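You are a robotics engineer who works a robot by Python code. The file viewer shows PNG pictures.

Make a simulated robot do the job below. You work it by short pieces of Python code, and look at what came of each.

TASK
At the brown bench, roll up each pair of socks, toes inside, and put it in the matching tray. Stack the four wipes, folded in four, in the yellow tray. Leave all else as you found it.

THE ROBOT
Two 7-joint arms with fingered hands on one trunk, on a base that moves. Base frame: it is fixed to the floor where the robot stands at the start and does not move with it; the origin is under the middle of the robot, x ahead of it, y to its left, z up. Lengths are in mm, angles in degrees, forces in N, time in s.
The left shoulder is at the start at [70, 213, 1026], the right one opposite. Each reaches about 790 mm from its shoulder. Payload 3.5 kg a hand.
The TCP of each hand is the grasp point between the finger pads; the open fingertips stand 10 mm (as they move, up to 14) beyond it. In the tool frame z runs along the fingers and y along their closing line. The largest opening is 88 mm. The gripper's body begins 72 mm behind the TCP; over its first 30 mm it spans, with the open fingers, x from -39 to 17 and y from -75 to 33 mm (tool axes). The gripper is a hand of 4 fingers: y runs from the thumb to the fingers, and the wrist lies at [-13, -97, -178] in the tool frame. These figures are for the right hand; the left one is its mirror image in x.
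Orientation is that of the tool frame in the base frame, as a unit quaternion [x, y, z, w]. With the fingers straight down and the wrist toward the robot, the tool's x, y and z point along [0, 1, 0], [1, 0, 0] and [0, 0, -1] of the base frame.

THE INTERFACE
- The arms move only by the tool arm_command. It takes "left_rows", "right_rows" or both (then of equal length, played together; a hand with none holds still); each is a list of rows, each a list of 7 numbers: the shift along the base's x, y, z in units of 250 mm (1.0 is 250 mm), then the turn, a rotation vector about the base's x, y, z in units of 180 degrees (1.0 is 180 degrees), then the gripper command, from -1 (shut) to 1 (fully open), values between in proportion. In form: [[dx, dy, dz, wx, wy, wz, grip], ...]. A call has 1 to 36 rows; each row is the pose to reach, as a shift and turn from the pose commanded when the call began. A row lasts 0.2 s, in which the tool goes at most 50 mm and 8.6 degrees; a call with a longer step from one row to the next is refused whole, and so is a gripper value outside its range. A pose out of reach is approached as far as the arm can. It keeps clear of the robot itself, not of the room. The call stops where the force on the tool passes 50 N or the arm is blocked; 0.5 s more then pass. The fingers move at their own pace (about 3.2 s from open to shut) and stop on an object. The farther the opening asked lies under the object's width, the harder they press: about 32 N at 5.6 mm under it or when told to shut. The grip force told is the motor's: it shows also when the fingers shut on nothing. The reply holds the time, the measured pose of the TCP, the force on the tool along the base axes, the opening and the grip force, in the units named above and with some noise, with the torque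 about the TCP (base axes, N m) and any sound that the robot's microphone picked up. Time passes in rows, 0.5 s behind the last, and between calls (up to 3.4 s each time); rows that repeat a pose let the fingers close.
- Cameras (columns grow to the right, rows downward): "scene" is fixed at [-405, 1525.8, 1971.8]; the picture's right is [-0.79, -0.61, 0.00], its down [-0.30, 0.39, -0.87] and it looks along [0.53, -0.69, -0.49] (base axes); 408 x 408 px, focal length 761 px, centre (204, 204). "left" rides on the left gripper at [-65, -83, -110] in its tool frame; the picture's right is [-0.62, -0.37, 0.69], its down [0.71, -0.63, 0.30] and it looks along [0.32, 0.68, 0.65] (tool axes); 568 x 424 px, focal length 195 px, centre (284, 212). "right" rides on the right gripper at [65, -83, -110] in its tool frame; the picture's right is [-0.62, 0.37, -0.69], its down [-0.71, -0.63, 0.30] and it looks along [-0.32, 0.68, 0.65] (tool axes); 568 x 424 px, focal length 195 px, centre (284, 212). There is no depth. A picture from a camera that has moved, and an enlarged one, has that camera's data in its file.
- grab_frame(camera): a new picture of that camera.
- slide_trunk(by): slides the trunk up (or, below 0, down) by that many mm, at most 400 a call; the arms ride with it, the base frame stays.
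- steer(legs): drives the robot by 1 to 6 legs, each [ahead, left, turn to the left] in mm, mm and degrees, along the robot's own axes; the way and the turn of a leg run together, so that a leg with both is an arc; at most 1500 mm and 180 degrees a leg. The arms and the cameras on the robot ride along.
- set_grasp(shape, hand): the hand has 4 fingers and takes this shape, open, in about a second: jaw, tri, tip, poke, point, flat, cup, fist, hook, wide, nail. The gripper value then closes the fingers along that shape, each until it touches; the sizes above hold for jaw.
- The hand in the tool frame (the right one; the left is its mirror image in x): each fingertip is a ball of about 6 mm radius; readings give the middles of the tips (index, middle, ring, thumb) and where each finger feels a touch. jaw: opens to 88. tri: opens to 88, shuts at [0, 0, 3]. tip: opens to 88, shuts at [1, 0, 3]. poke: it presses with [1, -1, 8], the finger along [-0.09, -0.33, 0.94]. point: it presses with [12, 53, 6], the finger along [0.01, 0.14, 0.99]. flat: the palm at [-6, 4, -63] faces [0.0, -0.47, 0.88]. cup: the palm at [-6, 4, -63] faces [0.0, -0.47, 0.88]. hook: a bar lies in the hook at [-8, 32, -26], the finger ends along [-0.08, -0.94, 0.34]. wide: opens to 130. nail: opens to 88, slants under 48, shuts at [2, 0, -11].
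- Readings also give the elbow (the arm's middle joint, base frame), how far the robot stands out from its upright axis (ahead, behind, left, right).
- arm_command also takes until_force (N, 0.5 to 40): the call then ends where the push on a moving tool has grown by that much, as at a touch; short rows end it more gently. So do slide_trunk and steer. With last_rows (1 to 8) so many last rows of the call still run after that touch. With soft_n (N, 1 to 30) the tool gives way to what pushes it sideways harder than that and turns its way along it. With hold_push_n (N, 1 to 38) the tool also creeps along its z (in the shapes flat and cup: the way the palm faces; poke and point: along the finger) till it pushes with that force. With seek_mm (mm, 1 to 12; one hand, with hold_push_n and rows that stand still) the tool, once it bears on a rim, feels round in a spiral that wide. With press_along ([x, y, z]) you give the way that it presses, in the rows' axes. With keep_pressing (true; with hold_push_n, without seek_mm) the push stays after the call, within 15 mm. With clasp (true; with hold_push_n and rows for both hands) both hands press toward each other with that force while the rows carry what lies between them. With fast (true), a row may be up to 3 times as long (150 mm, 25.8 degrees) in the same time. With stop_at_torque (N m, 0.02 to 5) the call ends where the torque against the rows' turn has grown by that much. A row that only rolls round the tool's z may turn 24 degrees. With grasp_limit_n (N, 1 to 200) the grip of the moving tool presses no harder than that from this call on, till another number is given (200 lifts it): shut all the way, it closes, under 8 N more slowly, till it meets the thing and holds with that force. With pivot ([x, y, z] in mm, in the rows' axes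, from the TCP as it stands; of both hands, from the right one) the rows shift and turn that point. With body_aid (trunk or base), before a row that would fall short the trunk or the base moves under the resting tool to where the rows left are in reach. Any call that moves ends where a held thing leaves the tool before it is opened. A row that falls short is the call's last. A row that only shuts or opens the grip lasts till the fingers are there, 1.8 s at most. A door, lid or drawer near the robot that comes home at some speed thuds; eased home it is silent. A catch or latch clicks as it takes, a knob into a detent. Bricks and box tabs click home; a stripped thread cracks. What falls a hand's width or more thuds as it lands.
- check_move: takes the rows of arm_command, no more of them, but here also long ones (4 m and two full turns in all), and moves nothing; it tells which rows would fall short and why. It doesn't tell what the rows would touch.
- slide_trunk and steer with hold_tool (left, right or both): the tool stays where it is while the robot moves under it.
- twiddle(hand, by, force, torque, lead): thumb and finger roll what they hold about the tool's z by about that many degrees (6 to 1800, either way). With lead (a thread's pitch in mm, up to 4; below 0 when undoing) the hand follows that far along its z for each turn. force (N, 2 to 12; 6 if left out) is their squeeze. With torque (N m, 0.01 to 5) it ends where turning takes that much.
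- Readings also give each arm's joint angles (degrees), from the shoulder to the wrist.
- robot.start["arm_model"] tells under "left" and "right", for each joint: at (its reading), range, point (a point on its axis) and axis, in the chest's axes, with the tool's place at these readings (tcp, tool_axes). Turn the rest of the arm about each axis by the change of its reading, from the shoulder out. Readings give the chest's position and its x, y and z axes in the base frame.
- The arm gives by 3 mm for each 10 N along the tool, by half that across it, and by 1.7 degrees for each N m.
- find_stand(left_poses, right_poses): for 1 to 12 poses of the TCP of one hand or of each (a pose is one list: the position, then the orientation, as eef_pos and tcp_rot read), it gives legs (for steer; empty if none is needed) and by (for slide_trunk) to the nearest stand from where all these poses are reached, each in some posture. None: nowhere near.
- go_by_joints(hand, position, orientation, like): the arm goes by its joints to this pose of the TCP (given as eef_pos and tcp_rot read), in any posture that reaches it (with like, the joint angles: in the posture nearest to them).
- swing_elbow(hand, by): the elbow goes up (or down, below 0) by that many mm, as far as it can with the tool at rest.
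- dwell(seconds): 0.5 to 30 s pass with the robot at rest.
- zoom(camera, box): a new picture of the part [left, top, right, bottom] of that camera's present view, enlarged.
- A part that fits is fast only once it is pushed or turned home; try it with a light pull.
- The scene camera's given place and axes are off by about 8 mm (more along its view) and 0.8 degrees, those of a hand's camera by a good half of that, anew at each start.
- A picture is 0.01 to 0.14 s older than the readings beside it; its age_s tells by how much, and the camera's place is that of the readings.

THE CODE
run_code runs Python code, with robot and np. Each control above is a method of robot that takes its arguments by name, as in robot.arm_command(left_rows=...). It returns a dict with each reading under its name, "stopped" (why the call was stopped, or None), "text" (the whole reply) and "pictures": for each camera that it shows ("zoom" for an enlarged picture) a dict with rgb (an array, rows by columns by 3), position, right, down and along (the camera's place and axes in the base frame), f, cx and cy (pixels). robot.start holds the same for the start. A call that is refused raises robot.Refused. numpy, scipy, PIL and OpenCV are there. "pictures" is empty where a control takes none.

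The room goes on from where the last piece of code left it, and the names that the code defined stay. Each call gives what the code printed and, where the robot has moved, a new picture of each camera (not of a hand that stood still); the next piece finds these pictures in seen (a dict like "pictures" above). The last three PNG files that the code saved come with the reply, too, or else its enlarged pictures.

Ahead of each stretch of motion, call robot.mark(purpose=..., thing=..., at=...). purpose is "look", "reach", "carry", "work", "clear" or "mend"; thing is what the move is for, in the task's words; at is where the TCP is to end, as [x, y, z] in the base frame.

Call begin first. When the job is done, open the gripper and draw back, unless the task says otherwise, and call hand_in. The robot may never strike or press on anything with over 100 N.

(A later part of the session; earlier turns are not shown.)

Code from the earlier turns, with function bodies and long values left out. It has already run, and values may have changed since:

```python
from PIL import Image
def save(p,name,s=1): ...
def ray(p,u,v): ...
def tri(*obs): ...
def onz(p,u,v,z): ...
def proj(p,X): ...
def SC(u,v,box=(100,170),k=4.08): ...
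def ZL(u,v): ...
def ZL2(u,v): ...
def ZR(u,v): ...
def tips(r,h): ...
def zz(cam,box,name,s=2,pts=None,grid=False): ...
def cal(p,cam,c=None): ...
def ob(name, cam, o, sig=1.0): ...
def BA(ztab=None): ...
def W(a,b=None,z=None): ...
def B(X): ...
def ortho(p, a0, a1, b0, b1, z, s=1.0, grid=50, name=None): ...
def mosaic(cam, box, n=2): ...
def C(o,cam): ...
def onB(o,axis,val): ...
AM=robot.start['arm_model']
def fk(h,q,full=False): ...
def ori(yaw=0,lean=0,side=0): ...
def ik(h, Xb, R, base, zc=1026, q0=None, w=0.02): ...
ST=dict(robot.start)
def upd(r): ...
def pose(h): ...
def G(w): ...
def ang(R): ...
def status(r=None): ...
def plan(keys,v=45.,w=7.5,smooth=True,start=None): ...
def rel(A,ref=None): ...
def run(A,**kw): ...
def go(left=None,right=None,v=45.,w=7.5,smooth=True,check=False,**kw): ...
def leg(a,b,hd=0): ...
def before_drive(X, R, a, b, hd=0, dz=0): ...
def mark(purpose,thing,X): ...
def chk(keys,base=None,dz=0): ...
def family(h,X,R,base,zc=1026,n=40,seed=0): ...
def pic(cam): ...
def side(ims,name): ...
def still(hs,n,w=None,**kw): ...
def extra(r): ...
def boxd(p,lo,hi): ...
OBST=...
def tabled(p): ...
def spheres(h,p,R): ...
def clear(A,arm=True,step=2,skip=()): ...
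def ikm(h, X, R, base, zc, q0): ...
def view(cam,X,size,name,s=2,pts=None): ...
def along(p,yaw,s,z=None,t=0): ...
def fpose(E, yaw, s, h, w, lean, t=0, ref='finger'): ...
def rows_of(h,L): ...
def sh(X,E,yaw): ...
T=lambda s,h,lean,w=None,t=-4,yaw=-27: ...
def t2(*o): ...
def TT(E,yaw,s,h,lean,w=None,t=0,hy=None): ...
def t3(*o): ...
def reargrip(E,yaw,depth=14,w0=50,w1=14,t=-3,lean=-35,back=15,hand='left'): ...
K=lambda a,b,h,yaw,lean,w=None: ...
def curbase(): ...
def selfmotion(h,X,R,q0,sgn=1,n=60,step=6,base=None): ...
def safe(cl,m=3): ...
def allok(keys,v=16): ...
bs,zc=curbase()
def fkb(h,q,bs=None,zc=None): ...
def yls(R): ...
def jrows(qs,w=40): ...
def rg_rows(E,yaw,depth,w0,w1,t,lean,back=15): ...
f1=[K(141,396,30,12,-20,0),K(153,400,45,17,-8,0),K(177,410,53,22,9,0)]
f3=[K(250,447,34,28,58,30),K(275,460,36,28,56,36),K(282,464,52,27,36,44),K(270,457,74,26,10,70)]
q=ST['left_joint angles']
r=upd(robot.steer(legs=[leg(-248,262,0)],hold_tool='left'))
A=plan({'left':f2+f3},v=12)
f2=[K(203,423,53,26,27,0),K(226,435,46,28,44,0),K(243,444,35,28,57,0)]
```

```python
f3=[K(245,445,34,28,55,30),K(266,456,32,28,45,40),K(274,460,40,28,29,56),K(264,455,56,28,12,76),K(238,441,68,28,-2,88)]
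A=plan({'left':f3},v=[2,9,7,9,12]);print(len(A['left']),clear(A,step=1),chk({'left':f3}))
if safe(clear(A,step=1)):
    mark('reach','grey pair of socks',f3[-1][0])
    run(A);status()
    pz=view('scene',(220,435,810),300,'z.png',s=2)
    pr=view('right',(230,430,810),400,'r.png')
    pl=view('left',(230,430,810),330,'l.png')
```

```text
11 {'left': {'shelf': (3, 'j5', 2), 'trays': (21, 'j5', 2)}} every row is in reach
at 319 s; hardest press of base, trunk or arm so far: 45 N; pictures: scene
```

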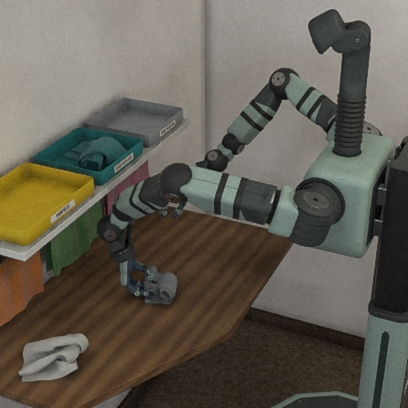

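```python
mark('reach','grey pair of socks',f3[-1][0])
A=plan({'left':f3},v=[1.5,8,6,8,11]);print(len(A['left']),clear(A,step=1))
run(A);status()
pz=view('scene',(220,435,810),300,'z.png',s=2)
pr=view('right',(230,430,810),400,'r.png')
pl=view('left',(230,430,810),330,'l.png')
```

```text
13 {'left': {'shelf': (3, 'j5', 3), 'trays': (21, 'j5', 3)}}
left [237.9 440.2 850.9] yaw/lean/side [28.1 -2.  -0.1] w 79.9 gf 0.0 F [-0.1, -0.6, -0.2] q [124, 6, 32, 119, 54, 22, 40] elbow [  79.1  493.1 1276. ]
right [316.9 196.  873. ] yaw/lean/side [ 50.1 -20.1   0.1] w 19.3 gf 0.1 F [0.2, 1.7, 0.6] q [114, 27, 26, 100, -18, 6, -69] elbow [  79.   -71.9 1216.9]
t 322.0 base [-249.4  261.4] 0.5 chest z 1130.3 stopped None
at 322 s; hardest press of base, trunk or arm so far: 45 N; pictures: scene, left, z.png, r.png, l.png
```

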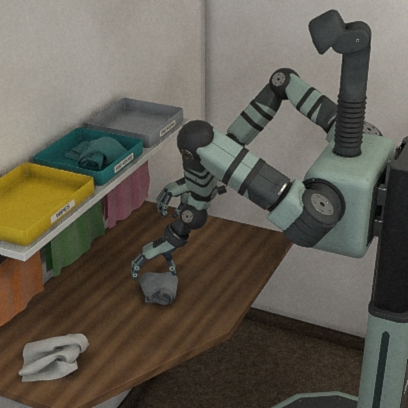

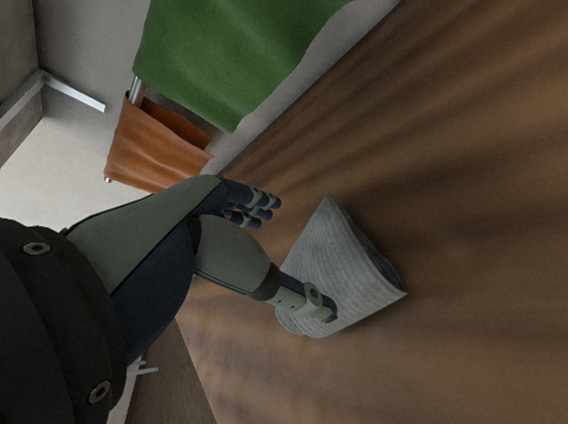

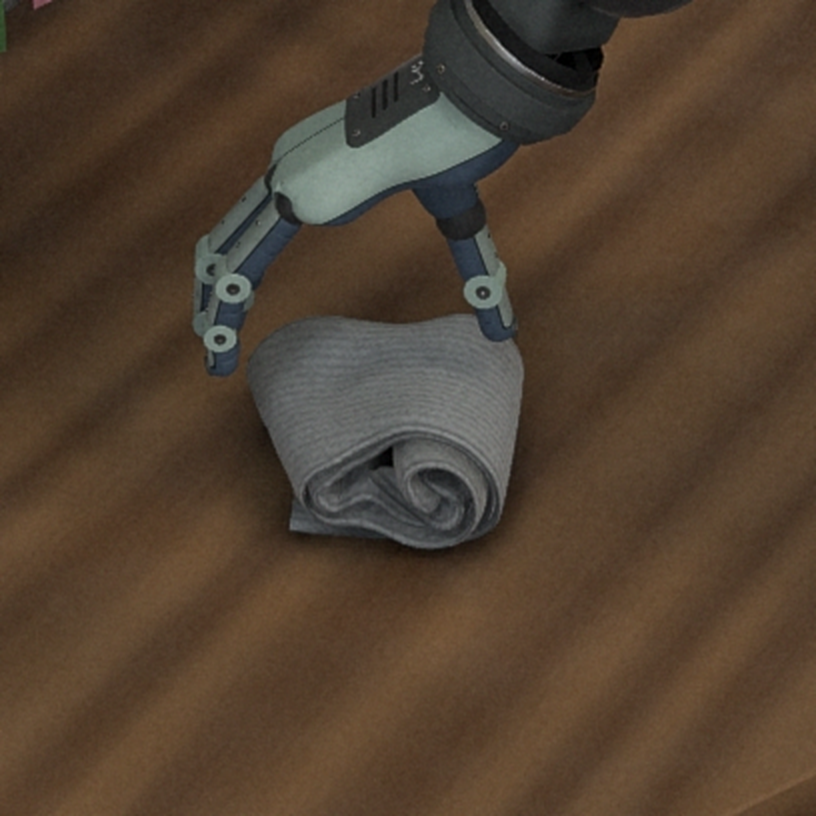

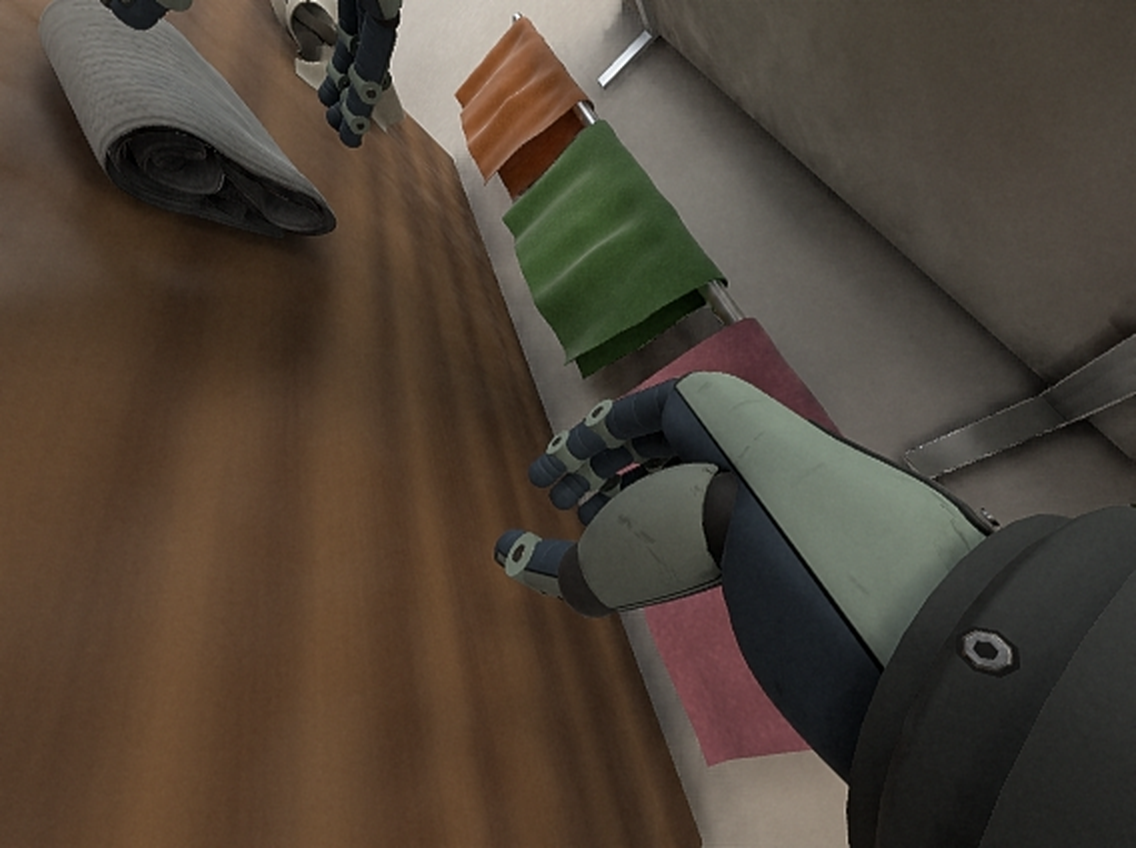

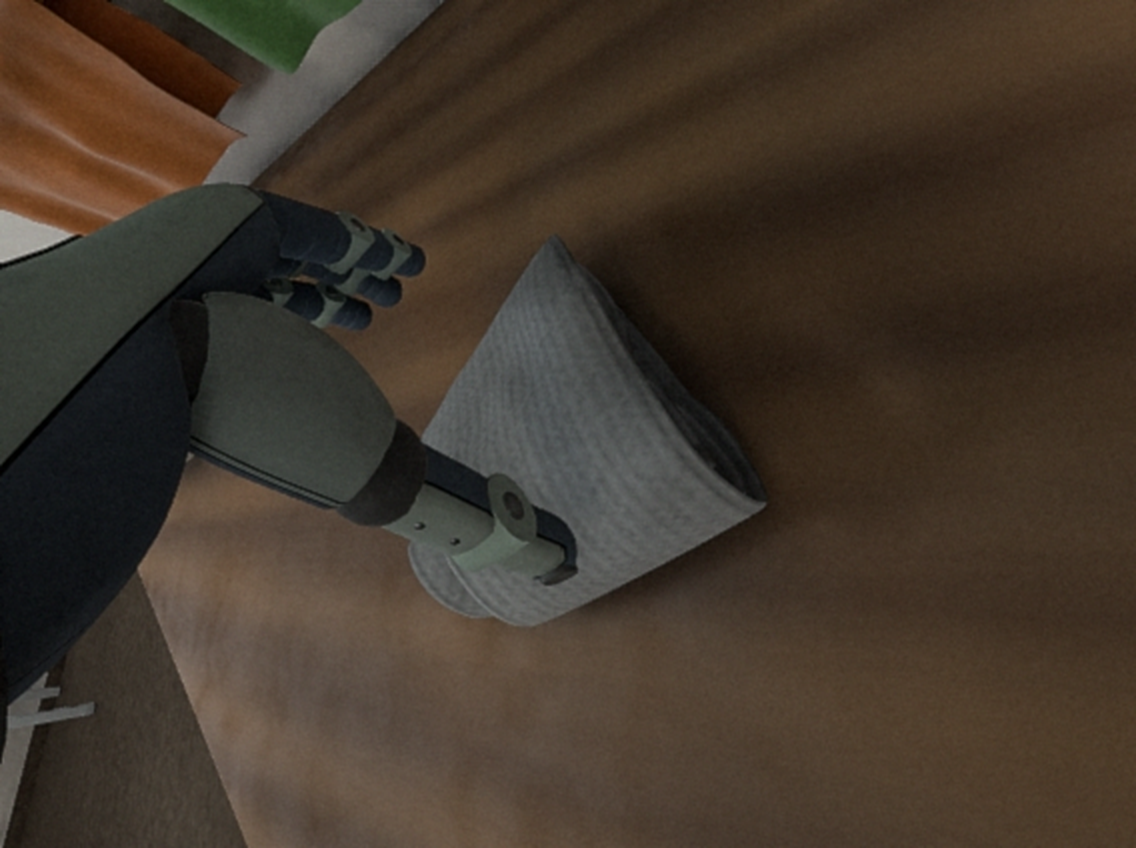

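```python
print('front-right',t3((pr,335,222),(pl,554,238),(pz,250,370)))
print('rear-right',t3((pr,105,165),(pl,766,503)))
print('rear-left',t3((pl,525,625),(pz,500,510),(pr,42,20)))
print('front-left',onB((pz,298,490),2,797))
side([ortho(pl,140,340,360,530,803,3,25),ortho(pz,140,340,360,530,803,3,25)],'o.png')
```

```text
front-right (array([293.2, 427.8, 805.7]), [3.7, 5.5, 2.2])
rear-right (array([202. , 386. , 792.5]), [3.0, 3.0])
rear-left (array([171.6, 460.1, 796.9]), [4.1, 1.1, 3.2])
front-left [ 27.7 671.7 797. ]
at 322 s; hardest press of base, trunk or arm so far: 45 N; pictures: o.png
```

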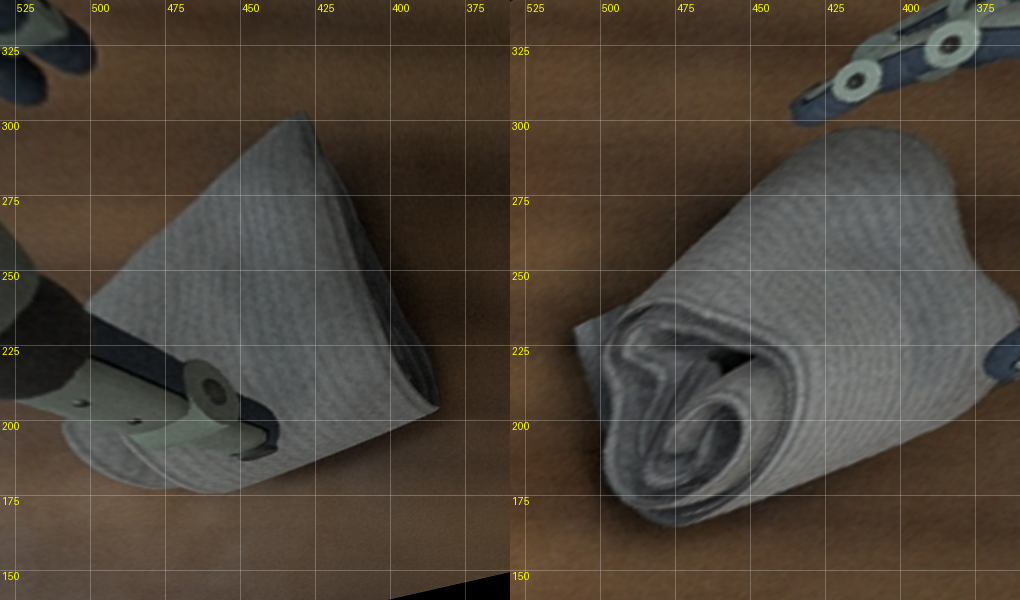

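```python
print(OBST)
ps=pic('scene');
Image.fromarray(ps['rgb']).resize((1224,1224),Image.LANCZOS).save('s.png')
print(ST['stands out'] if 'stands out' in ST else [k for k in ST if 'stand' in k])
```

```text
{'shelf': ((317, 56, 1100), (530, 835, 1119)), 'trays': ((323, 73, 1119), (530, 820, 1163)), 'wall': ((530, -2000, 0), (600, 3000, 3000)), 'rail': ((457, 10, 974), (475, 900, 992)), 'brk1': ((440, 160, 1015), (530, 182, 1100)), 'brk2': ((440, 705, 1015), (530, 735, 1100))}
[610.0, 260.0, 300.0, 410.0]
at 322 s; hardest press of base, trunk or arm so far: 45 N; pictures: s.png
```

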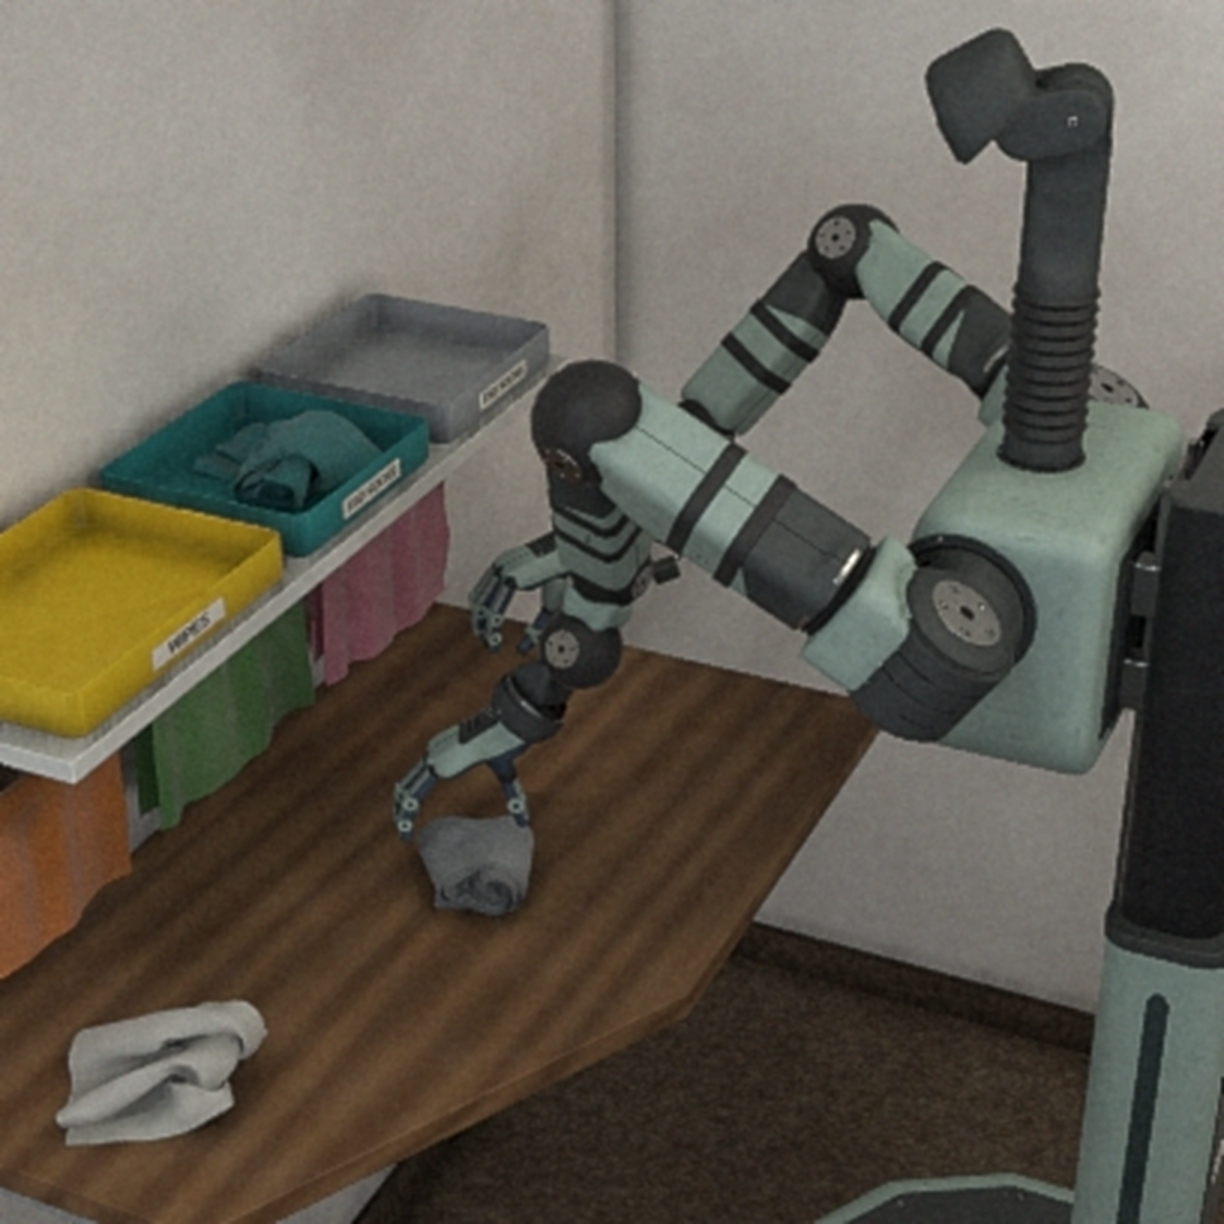

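```python
print(onB((ps,745/3,958/3),2,0),onB((ps,1090/3,1058/3),2,0), onB((ps,616/3,300/3),0,530))
```

```text
[ 333.2 -497.2    0. ] [-155.7 -492.2    0. ] [ 530.  -500.3  941.1]
at 322 s; hardest press of base, trunk or arm so far: 45 N; pictures: none, as the robot has not moved
```

```python
OBST['sidewall']=((-3000,-600,0),(600,-490,3000))
g=[K(227,441,50,28,-5,88),K(225,441,17,28,-6,88)]
if allok({'left':g},v=14):
    mark('reach','grey pair of socks',g[-1][0])
    go(left=g,v=[14,12])
    still(['left'],3,0,grasp_limit_n=14);status()
    pz=view('scene',(220,435,810),300,'z.png',s=2)
    pr=view('right',(230,430,810),400,'r.png')
```

```text
left [225.9 441.5 800.8] yaw/lean/side [28.1 -5.8  0.1] w 7.6 gf 14.4 F [-0.6, -1.1, 0.4] q [115, 0, 29, 118, 57, 31, 50] elbow [ 100.7  463.5 1230. ]
right [316.7 195.7 873. ] yaw/lean/side [ 50.1 -20.1   0.1] w 19.3 gf 0.2 F [0.0, 1.8, 0.6] q [114, 27, 26, 100, -18, 6, -69] elbow [  79.   -71.9 1216.9]
t 329.0 base [-249.4  261.4] 0.5 chest z 1130.3 stopped None
at 331 s; hardest press of base, trunk or arm so far: 45 N; pictures: scene, left, z.png, r.png
```

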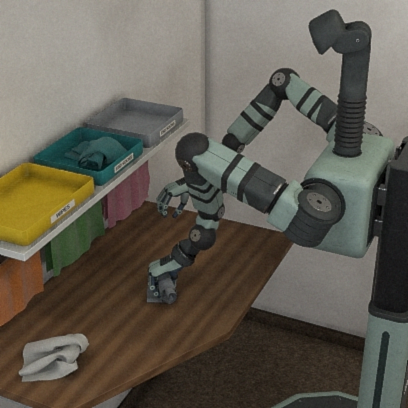

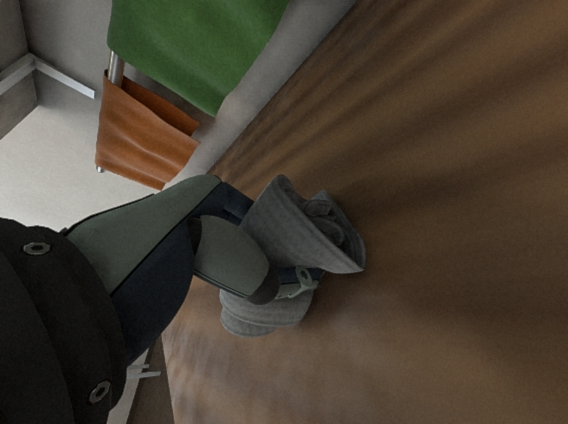

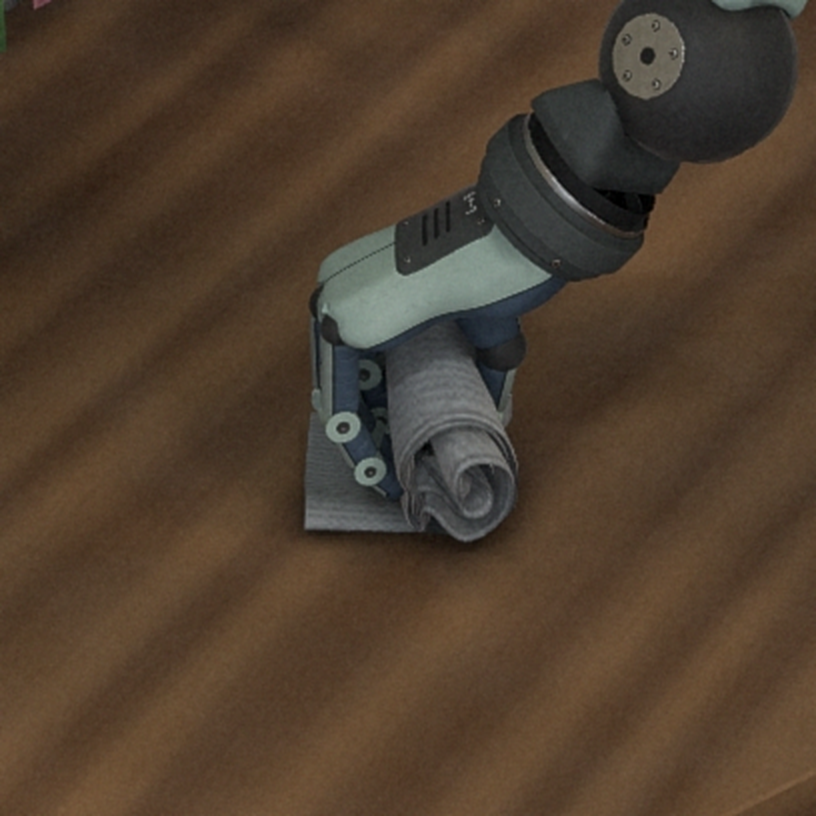

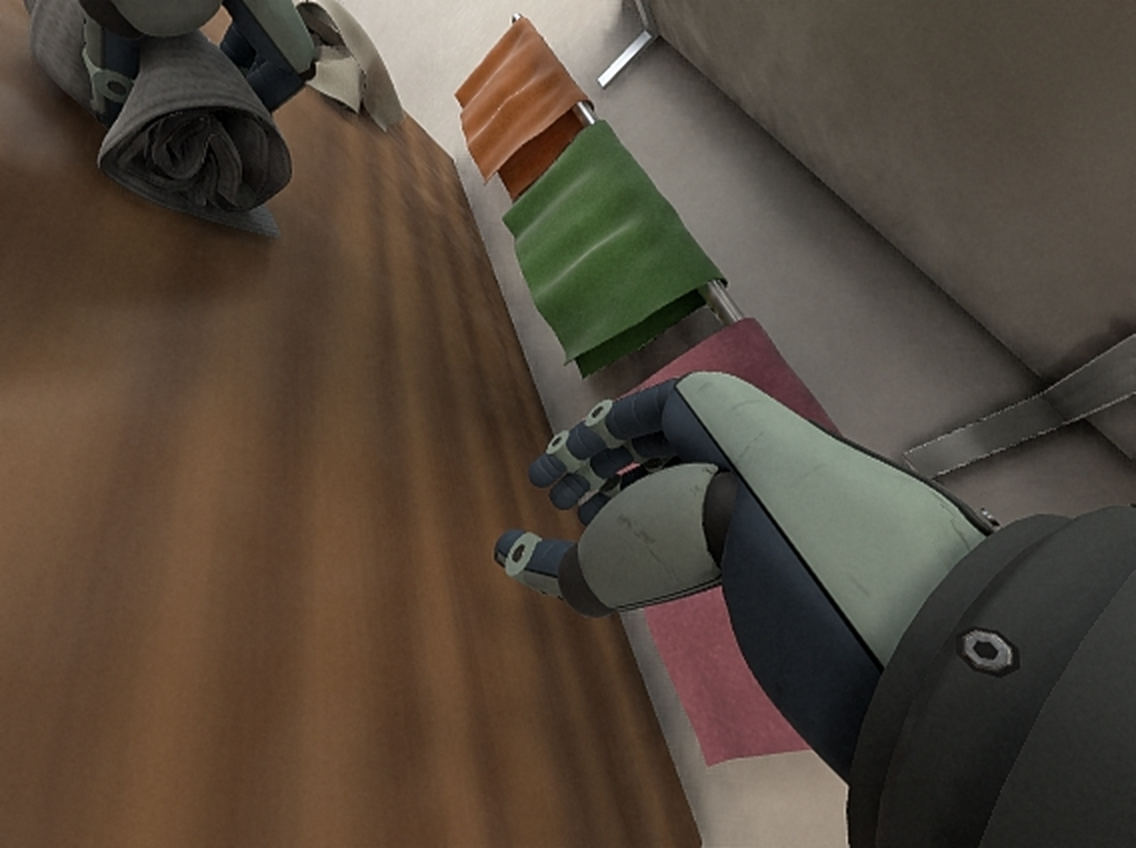

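```python
def trace(h,keys,base,zc,q=None,show=True):
    q=np.array(ST[h+'_joint angles']) if q is None else q;out=[];rg=np.array(AM[h]['range'])
    for k in keys:
        q,e,pts=ik(h,k[0],k[1],base,zc,q)
        S=spheres(h,W(k[0]),k[1])+[('j5',pts[4],50),('fore',(pts[4]*2+pts[3])/3,45),('fore',(pts[4]+pts[3]*2)/3,45),('elbow',pts[3],55)]
        cl=min([(round(float(boxd(c,lo,hi)-r)),o,n) for n,c,r in S for o,(lo,hi) in OBST.items()]+[(round(float(tabled(c)-r)),'table',n) for n,c,r in S])
        m=float(np.min(np.minimum(q-rg[:,0],rg[:,1]-q)))
        out.append((q,e,m,cl))
        if show: print(np.round(k[0]),q,e,'margin',m,cl,'elbow',pts[3].round())
    return out
def traypath(b,y):
    return [((215,b+25,1060),ori(y,-6)),((235,b+10,1180),ori(y,-12)),((300,b,1262),ori(y,-18)),((440,b,1258),ori(y,-22)),((442,b,1205),ori(y,-22)),((415,b,1175),ori(y,-12)),((392,b,1150),ori(y,4)),((396,b,1215),ori(y,-5))]
for zc_,ba,bb,y in [(1131,-250,140,-10),(1131,-280,140,-10),(1190,-280,140,-10),(1260,-303,153,-10)]:
    print(zc_,ba,bb,y);trace('left',traypath(183,y),(ba,bb,0),zc_)
```

```text
1131 -250 140 -10
[ 215  208 1060] [153.  19.  51. 125.  47.   2.   1.] 0.0 margin 17.0 (66, 'shelf', 'knuckle') elbow [ -33.  429. 1377.]
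[ 235  193 1180] [162.  18.  55. 111.  49. -12.  -6.] 0.0 margin 8.0 (92, 'trays', 'knuckle') elbow [ -76.  423. 1400.]
[ 300  183 1262] [160.  11.  51.  88.  47. -19. -17.] 0.0 margin 10.0 (141, 'trays', 'knuckle') elbow [ -65.  388. 1402.]
[ 440  183 1258] [140.  -2.  40.  50.  35. -26. -26.] 0.0 margin 21.0 (72, 'wall', 'knuckle') elbow [  24.  323. 1344.]
[ 442  183 1205] [139.   2.  41.  61.  33. -15. -24.] 0.0 margin 25.0 (70, 'wall', 'knuckle') elbow [  30.  342. 1341.]
[ 415  183 1175] [139.   0.  41.  62.  37. -24. -24.] 0.0 margin 23.0 (52, 'trays', 'knuckle') elbow [  29.  336. 1341.]
[ 392  183 1150] [135.  -8.  32.  47.  39. -49. -25.] 0.0 margin 15.0 (24, 'trays', 'knuckle') elbow [  42.  298. 1320.]
[ 396  183 1215] [141.  -6.  34.  48.  38. -45. -25.] 0.0 margin 17.0 (91, 'trays', 'knuckle') elbow [  22.  305. 1343.]
1131 -280 140 -10
[ 215  208 1060] [151.  17.  48. 118.  43.   1.  -3.] 0.0 margin 19.0 (66, 'shelf', 'knuckle') elbow [ -53.  420. 1374.]
[ 235  193 1180] [160.  16.  51. 105.  46. -13.  -9.] 0.0 margin 10.0 (92, 'trays', 'knuckle') elbow [ -93.  410. 1398.]
[ 300  183 1262] [157.   8.  48.  81.  43. -21. -18.] 0.0 margin 13.0 (141, 'trays', 'knuckle') elbow [ -79.  372. 1396.]
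[ 440  183 1258] [133.  -9.  29.  33.  27. -36. -22.] 0.0 margin 14.0 (72, 'wall', 'knuckle') elbow [  18.  295. 1312.]
[ 442  183 1205] [135.  -4.  32.  49.  26. -23. -20.] 0.0 margin 19.0 (70, 'wall', 'knuckle') elbow [  16.  316. 1320.]
[ 415  183 1175] [135.  -5.  31.  50.  29. -32. -20.] 0.0 margin 18.0 (52, 'trays', 'knuckle') elbow [  14.  311. 1321.]
[ 392  183 1150] [127. -13.  18.  32.  24. -60. -16.] 0.0 margin 10.0 (24, 'trays', 'knuckle') elbow [  34.  279. 1284.]
[ 396  183 1215] [134. -11.  21.  34.  25. -55. -16.] 0.0 margin 12.0 (91, 'trays', 'knuckle') elbow [  16.  285. 1312.]
1190 -280 140 -10
[ 215  208 1060] [144.  15.  45. 121.  40.  11.  -1.] 0.0 margin 23.0 (66, 'shelf', 'knuckle') elbow [ -23.  409. 1414.]
[ 235  193 1180] [155.  16.  49. 112.  44.  -3.  -5.] 0.0 margin 15.0 (92, 'trays', 'knuckle') elbow [ -72.  411. 1446.]
[ 300  183 1262] [154.  11.  48.  91.  41. -10. -14.] 0.0 margin 16.0 (141, 'trays', 'knuckle') elbow [ -66.  387. 1447.]
[ 440  183 1258] [134.  -2.  37.  50.  30. -20. -25.] 0.0 margin 21.0 (72, 'wall', 'knuckle') elbow [  18.  323. 1377.]
[ 442  183 1205] [131.   0.  38.  58.  28. -11. -23.] 0.0 margin 23.0 (70, 'wall', 'knuckle') elbow [  26.  335. 1369.]
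[ 415  183 1175] [131.  -1.  38.  59.  32. -20. -23.] 0.0 margin 22.0 (52, 'trays', 'knuckle') elbow [  26.  330. 1368.]
[ 392  183 1150] [126.  -9.  29.  43.  34. -45. -23.] 0.0 margin 14.0 (24, 'trays', 'knuckle') elbow [  38.  293. 1342.]
[ 396  183 1215] [134.  -6.  33.  48.  34. -38. -23.] 0.0 margin 17.0 (91, 'trays', 'knuckle') elbow [  17.  306. 1376.]
1260 -303 153 -10
[ 215  208 1060] [134.   7.  38. 115.  33.  19.  -1.] 0.0 margin 29.0 (66, 'shelf', 'knuckle') elbow [  -5.  384. 1449.]
[ 235  193 1180] [147.   9.  43. 111.  37.   7.  -2.] 0.0 margin 23.0 (92, 'trays', 'knuckle') elbow [ -57.  392. 1498.]
[ 300  183 1262] [148.   6.  43.  93.  35.  -2. -10.] 0.0 margin 22.0 (141, 'trays', 'knuckle') elbow [ -58.  380. 1500.]
[ 440  183 1258] [126.  -5.  33.  49.  25. -14. -21.] 0.0 margin 18.0 (72, 'wall', 'knuckle') elbow [  18.  324. 1414.]
[ 442  183 1205] [122.  -4.  33.  54.  23.  -7. -20.] 0.0 margin 19.0 (70, 'wall', 'knuckle') elbow [  27.  330. 1398.]
[ 415  183 1175] [122.  -5.  33.  54.  27. -16. -20.] 0.0 margin 18.0 (52, 'trays', 'knuckle') elbow [  27.  325. 1397.]
[ 392  183 1150] [116. -12.  24.  36.  28. -42. -19.] 0.0 margin 11.0 (24, 'trays', 'knuckle') elbow [  35.  292. 1363.]
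[ 396  183 1215] [126.  -8.  29.  47.  28. -33. -18.] 0.0 margin 15.0 (91, 'trays', 'knuckle') elbow [  16.  309. 1411.]
at 331 s; hardest press of base, trunk or arm so far: 45 N; pictures: none, as the robot has not moved
```

```python
up=[((225,440,830),ori(27,-6)),((222,420,930),ori(16,-8)),((222,385,1020),ori(4,-10))]
if allok({'left':up},v=25):
    mark('carry','grey pair of socks',(392,183,1148))
    go(left=up,v=[12,28,35]);status()
    if ST['left_width']>3:
        r=upd(robot.steer(legs=[leg(-250,160,0)]));status()
    pz=view('scene',B(ST['left_eef_pos'])+np.array([0,0,-30]),330,'z.png',s=2)
    pl=view('left',B(ST['left_eef_pos'])+np.array([0,0,-30]),330,'l.png')
```

```text
left [ 221.6  385.  1018.8] yaw/lean/side [ 4.2 -9.9 -0.1] w 6.1 gf 13.7 F [-0.5, -0.6, -0.3] q [153, 15, 43, 132, 50, 14, 18] elbow [ -27.1  535.8 1379. ]
right [316.8 196.  873. ] yaw/lean/side [ 50.1 -20.1   0.1] w 19.3 gf 0.1 F [0.2, 1.5, 0.9] q [114, 27, 26, 100, -18, 6, -70] elbow [  79.   -71.9 1216.9]
t 334.6 base [-249.4  261.4] 0.5 chest z 1131.1 stopped None
left [ 221.9  286.8 1018.6] yaw/lean/side [  3.3 -10.2   0.2] w 6.1 gf 13.6 F [0.1, -0.3, -0.2] q [153, 15, 43, 132, 50, 14, 18] elbow [ -26.5  438.8 1379. ]
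right [315.5  96.4 873.2] yaw/lean/side [ 49.7 -20.1   0.1] w 19.3 gf 0.1 F [0.2, 1.4, 0.4] q [114, 27, 26, 100, -18, 6, -70] elbow [  75.4 -169.8 1217. ]
t 336.5 base [-252.1  167.8] -0.3 chest z 1131.2 stopped None
at 338 s; hardest press of base, trunk or arm so far: 45 N; pictures: scene, right, left, z.png, l.png
```

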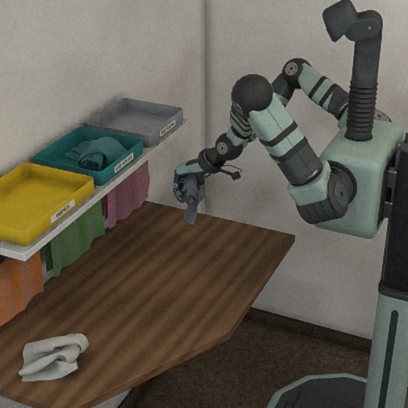

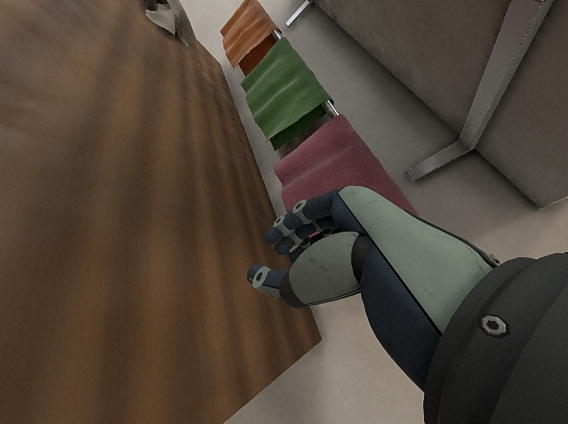

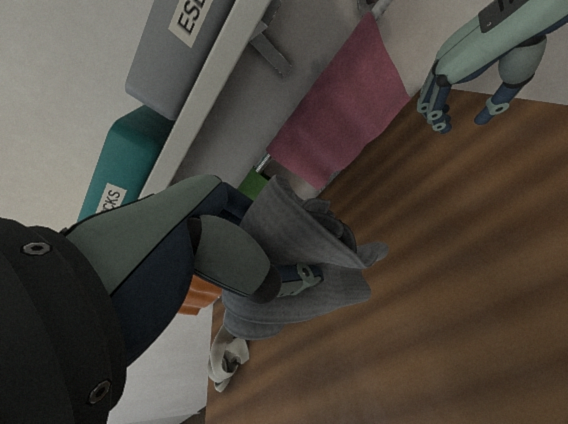

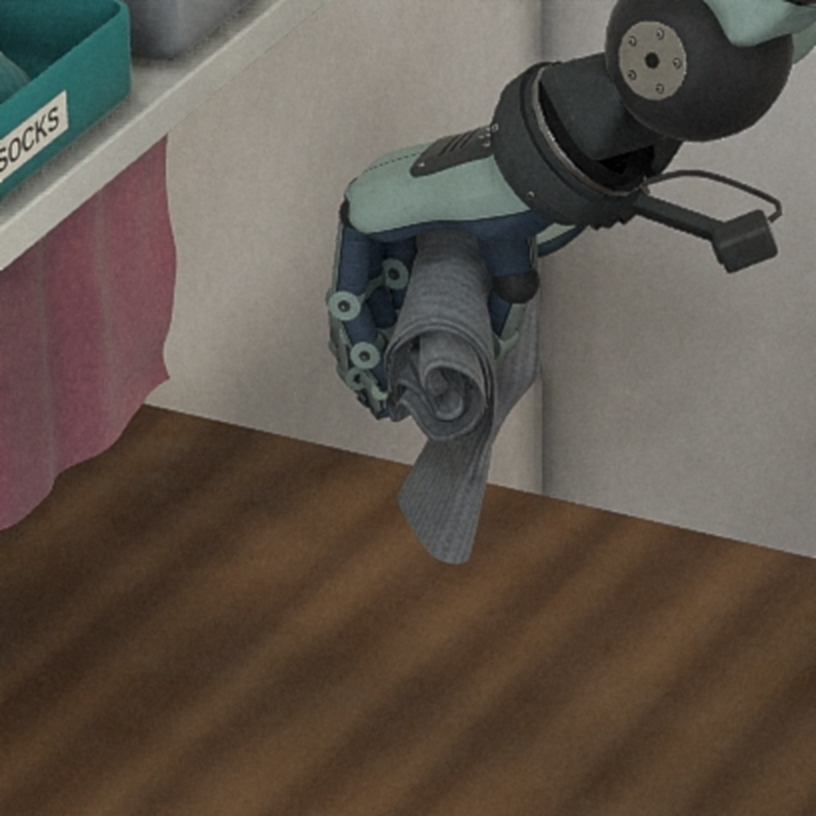

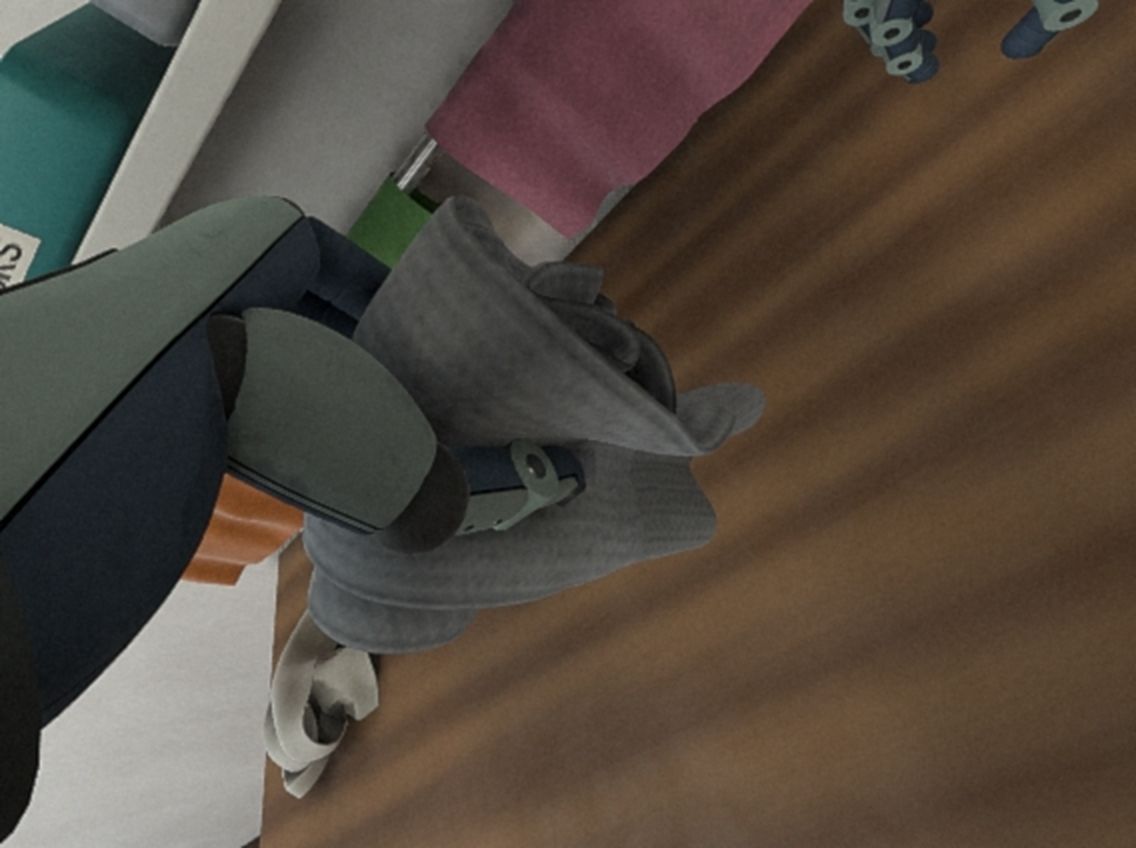

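```python
print(t3((pz,455,562),(pl,712,535)))
V={}
V['l1']=view('left',(465,180,950),420,'l.png');V['r1']=view('right',(465,250,950),500,'r.png')
y=-6
tp=[((228,250,1130),ori(0,-14)),((250,205,1230),ori(y,-18)),((320,183,1266),ori(y,-20)),((432,183,1250),ori(y,-22)),((442,183,1212),ori(y,-20))]
tq=[((430,183,1185),ori(y,-14)),((412,183,1160),ori(y,-4)),((398,183,1146),ori(y,4))]
print(allok({'left':tp+tq},v=30),clear(plan({'left':tp+tq},v=30)))
```

```text
(array([200.7, 289.2, 922.9]), [0.3, 0.3])
True {'left': {'trays': (20, 'knuckle', 19)}}
at 344 s; hardest press of base, trunk or arm so far: 45 N; pictures: scene, l.png, r.png
```

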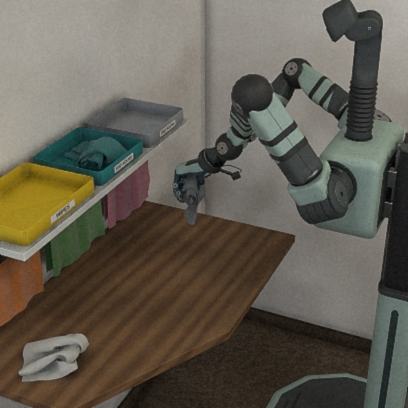

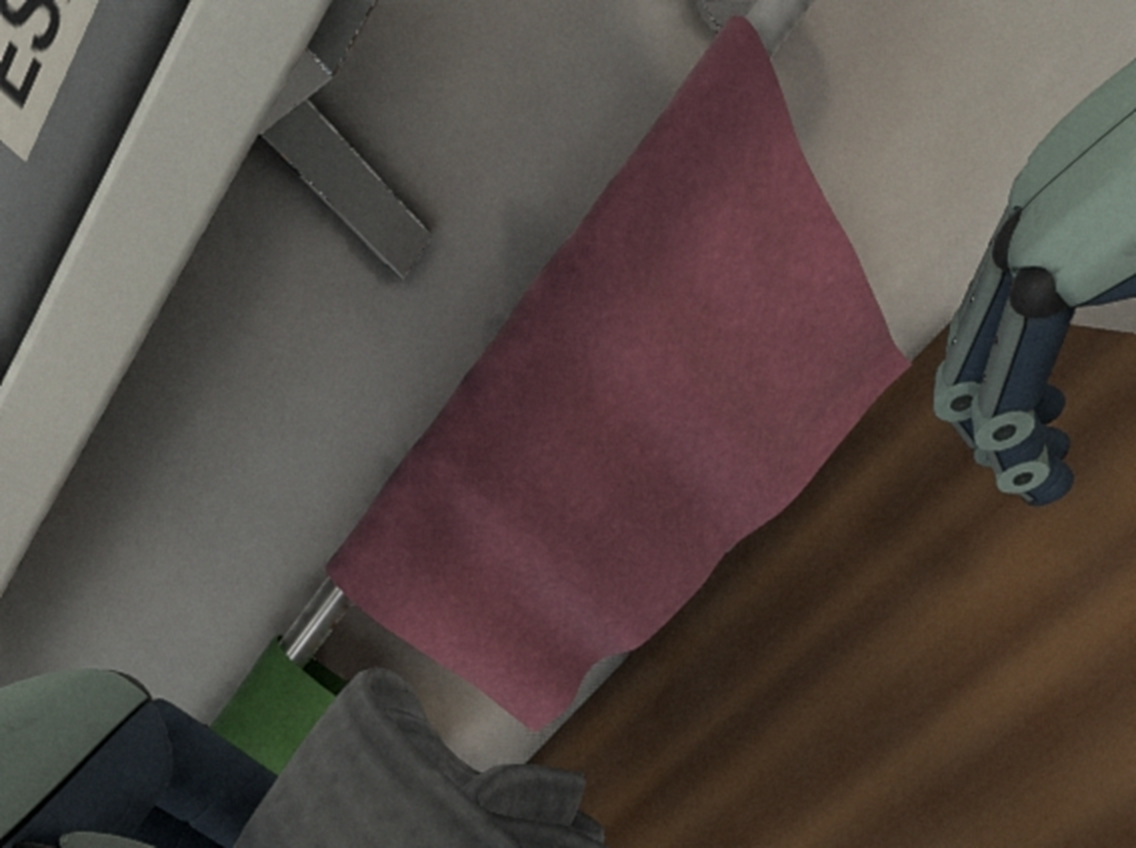

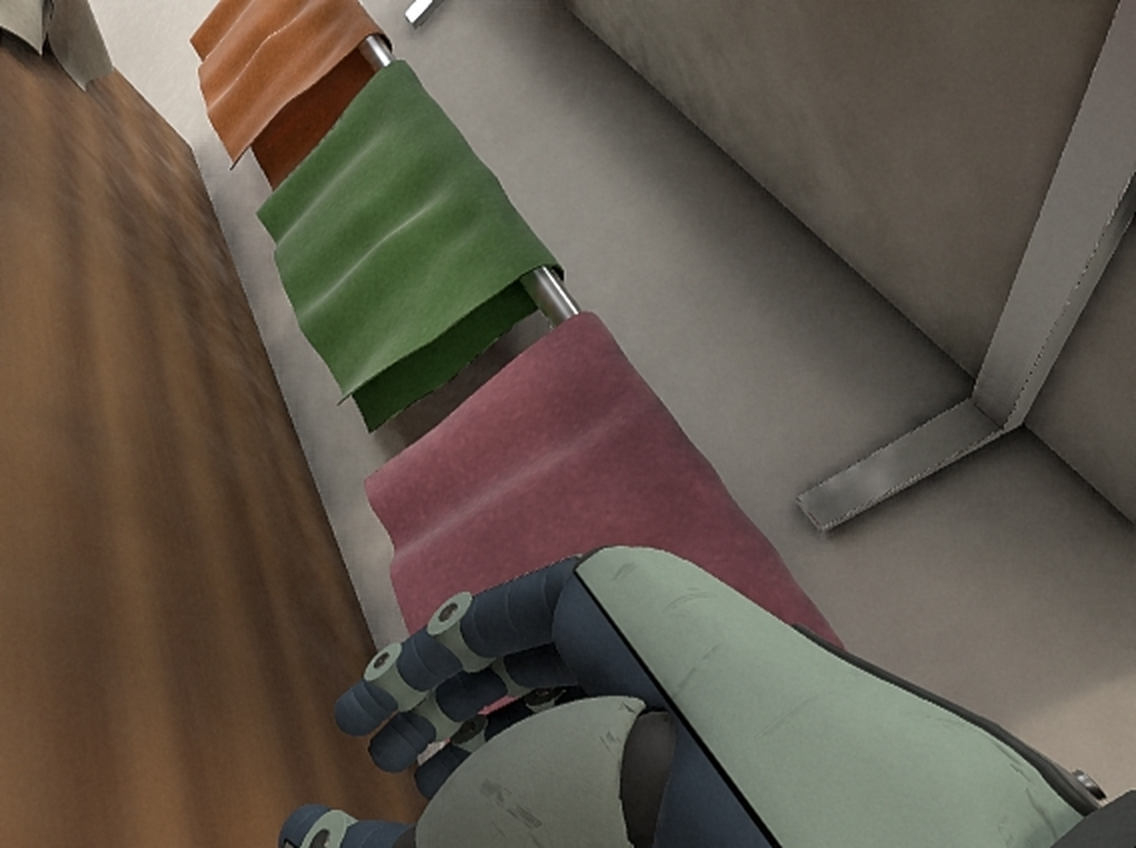

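```python
tp=[((228,250,1135),ori(0,-14)),((250,205,1240),ori(y,-18)),((330,185,1280),ori(y,-21)),((440,183,1262),ori(y,-22)),((456,183,1216),ori(y,-22)),((432,183,1196),ori(y,-17)),((406,183,1168),ori(y,-6)),((388,183,1149),ori(y,4))]
vv=[45,45,45,35,20,14,14,12]
if allok({'left':tp},v=vv):
    mark('carry','grey pair of socks',tp[-1][0])
    go(left=tp,v=vv);status()
    pz=view('scene',(410,183,1140),300,'z.png',s=2)
    pl=view('left',(410,183,1130),330,'l.png')
```

```text
left [ 388.5  182.  1149.4] yaw/lean/side [-6.   3.9  0.2] w 6.3 gf 14.1 F [0.1, -0.4, -0.4] q [132, -12, 40, 38, 55, -46, -32] elbow [  48.2  296.9 1305.1]
right [315.5  96.1 873.1] yaw/lean/side [ 49.7 -20.1   0.1] w 19.3 gf 0.0 F [0.3, 1.7, 0.7] q [114, 27, 26, 100, -18, 7, -70] elbow [  75.3 -169.8 1218.1]
t 353.2 base [-252.   167.9] -0.3 chest z 1131.2 stopped None
at 353 s; hardest press of base, trunk or arm so far: 45 N; pictures: scene, left, z.png, l.png
```

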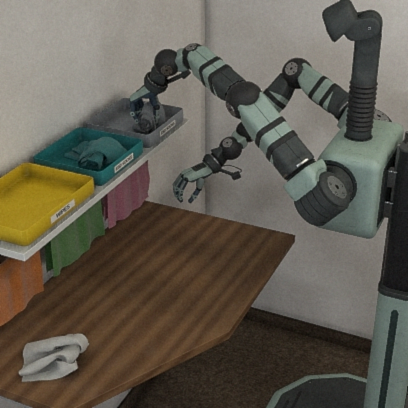

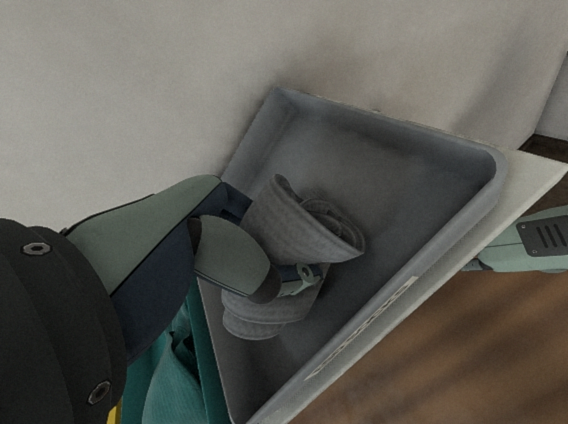

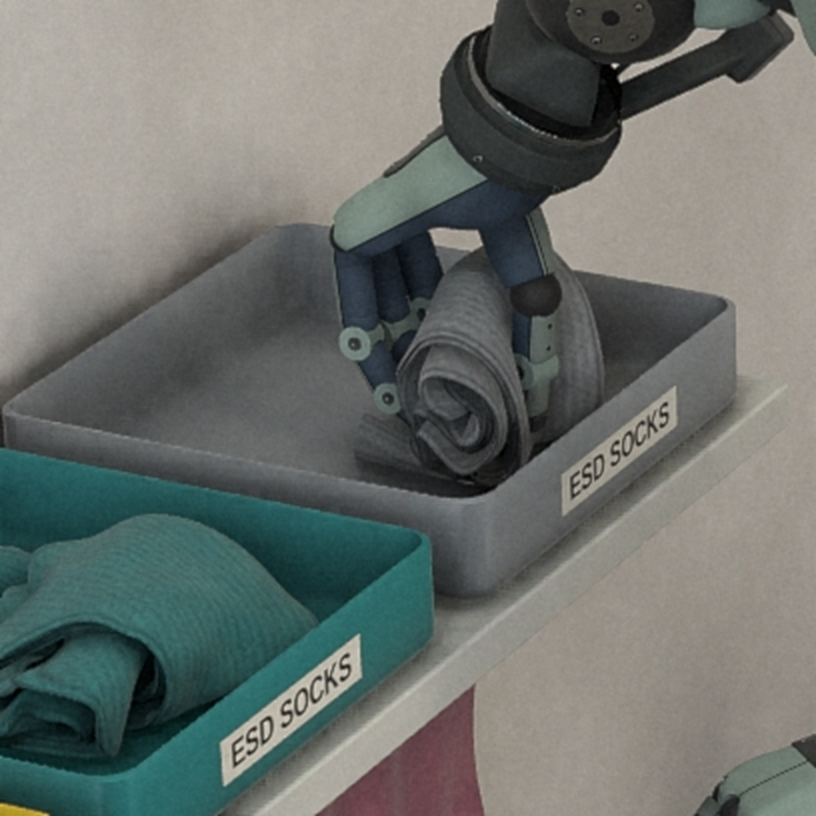

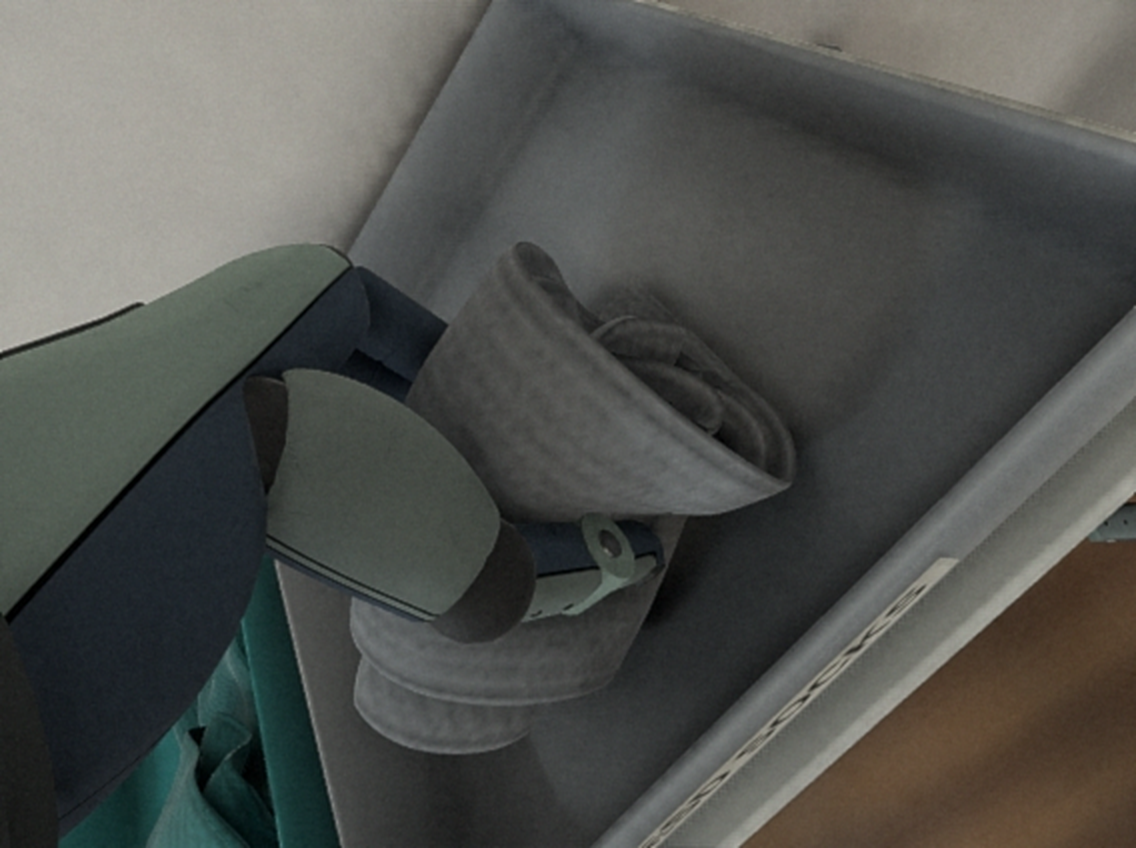

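```python
rl=[((391,182,1147),ori(y,4),40),((396,182,1147),ori(y,4),80)]
out=[((397,182,1200),ori(y,-2),84),((360,195,1222),ori(y,-14),70),((285,225,1205),ori(y,-28),55)]
print(allok({'left':rl+out},v=20))
mark('clear','grey pair of socks',out[-1][0])
L=[(np.array([388.5,182,1149])*(1-s)+np.array([396,182,1147])*s,ori(y,4),8+74*s) for s in np.linspace(0,1,14)[1:]]
A=rows_of('left',L)
P0=pose('left')
run(A)
go(left=out,v=[16,25,35]);status()
pz=view('scene',(410,260,1140),420,'z.png',s=2)
pl=view('left',(410,183,1130),400,'l.png')
```

```text
True
left [ 284.2  226.4 1204.6] yaw/lean/side [ -6.1 -28.1   0.2] w 59.6 gf 0.0 F [-0.1, -0.3, -0.2] q [153, 22, 65, 111, 61, 11, -6] elbow [ -38.   467.3 1377.9]
right [316.   96.4 872.7] yaw/lean/side [ 49.7 -20.1   0.1] w 19.3 gf 0.0 F [0.2, 1.5, 0.8] q [114, 27, 26, 100, -18, 6, -70] elbow [  75.5 -168.8 1217. ]
t 361.0 base [-252.1  167.9] -0.3 chest z 1131.4 stopped None
at 361 s; hardest press of base, trunk or arm so far: 45 N; pictures: scene, left, z.png, l.png
```

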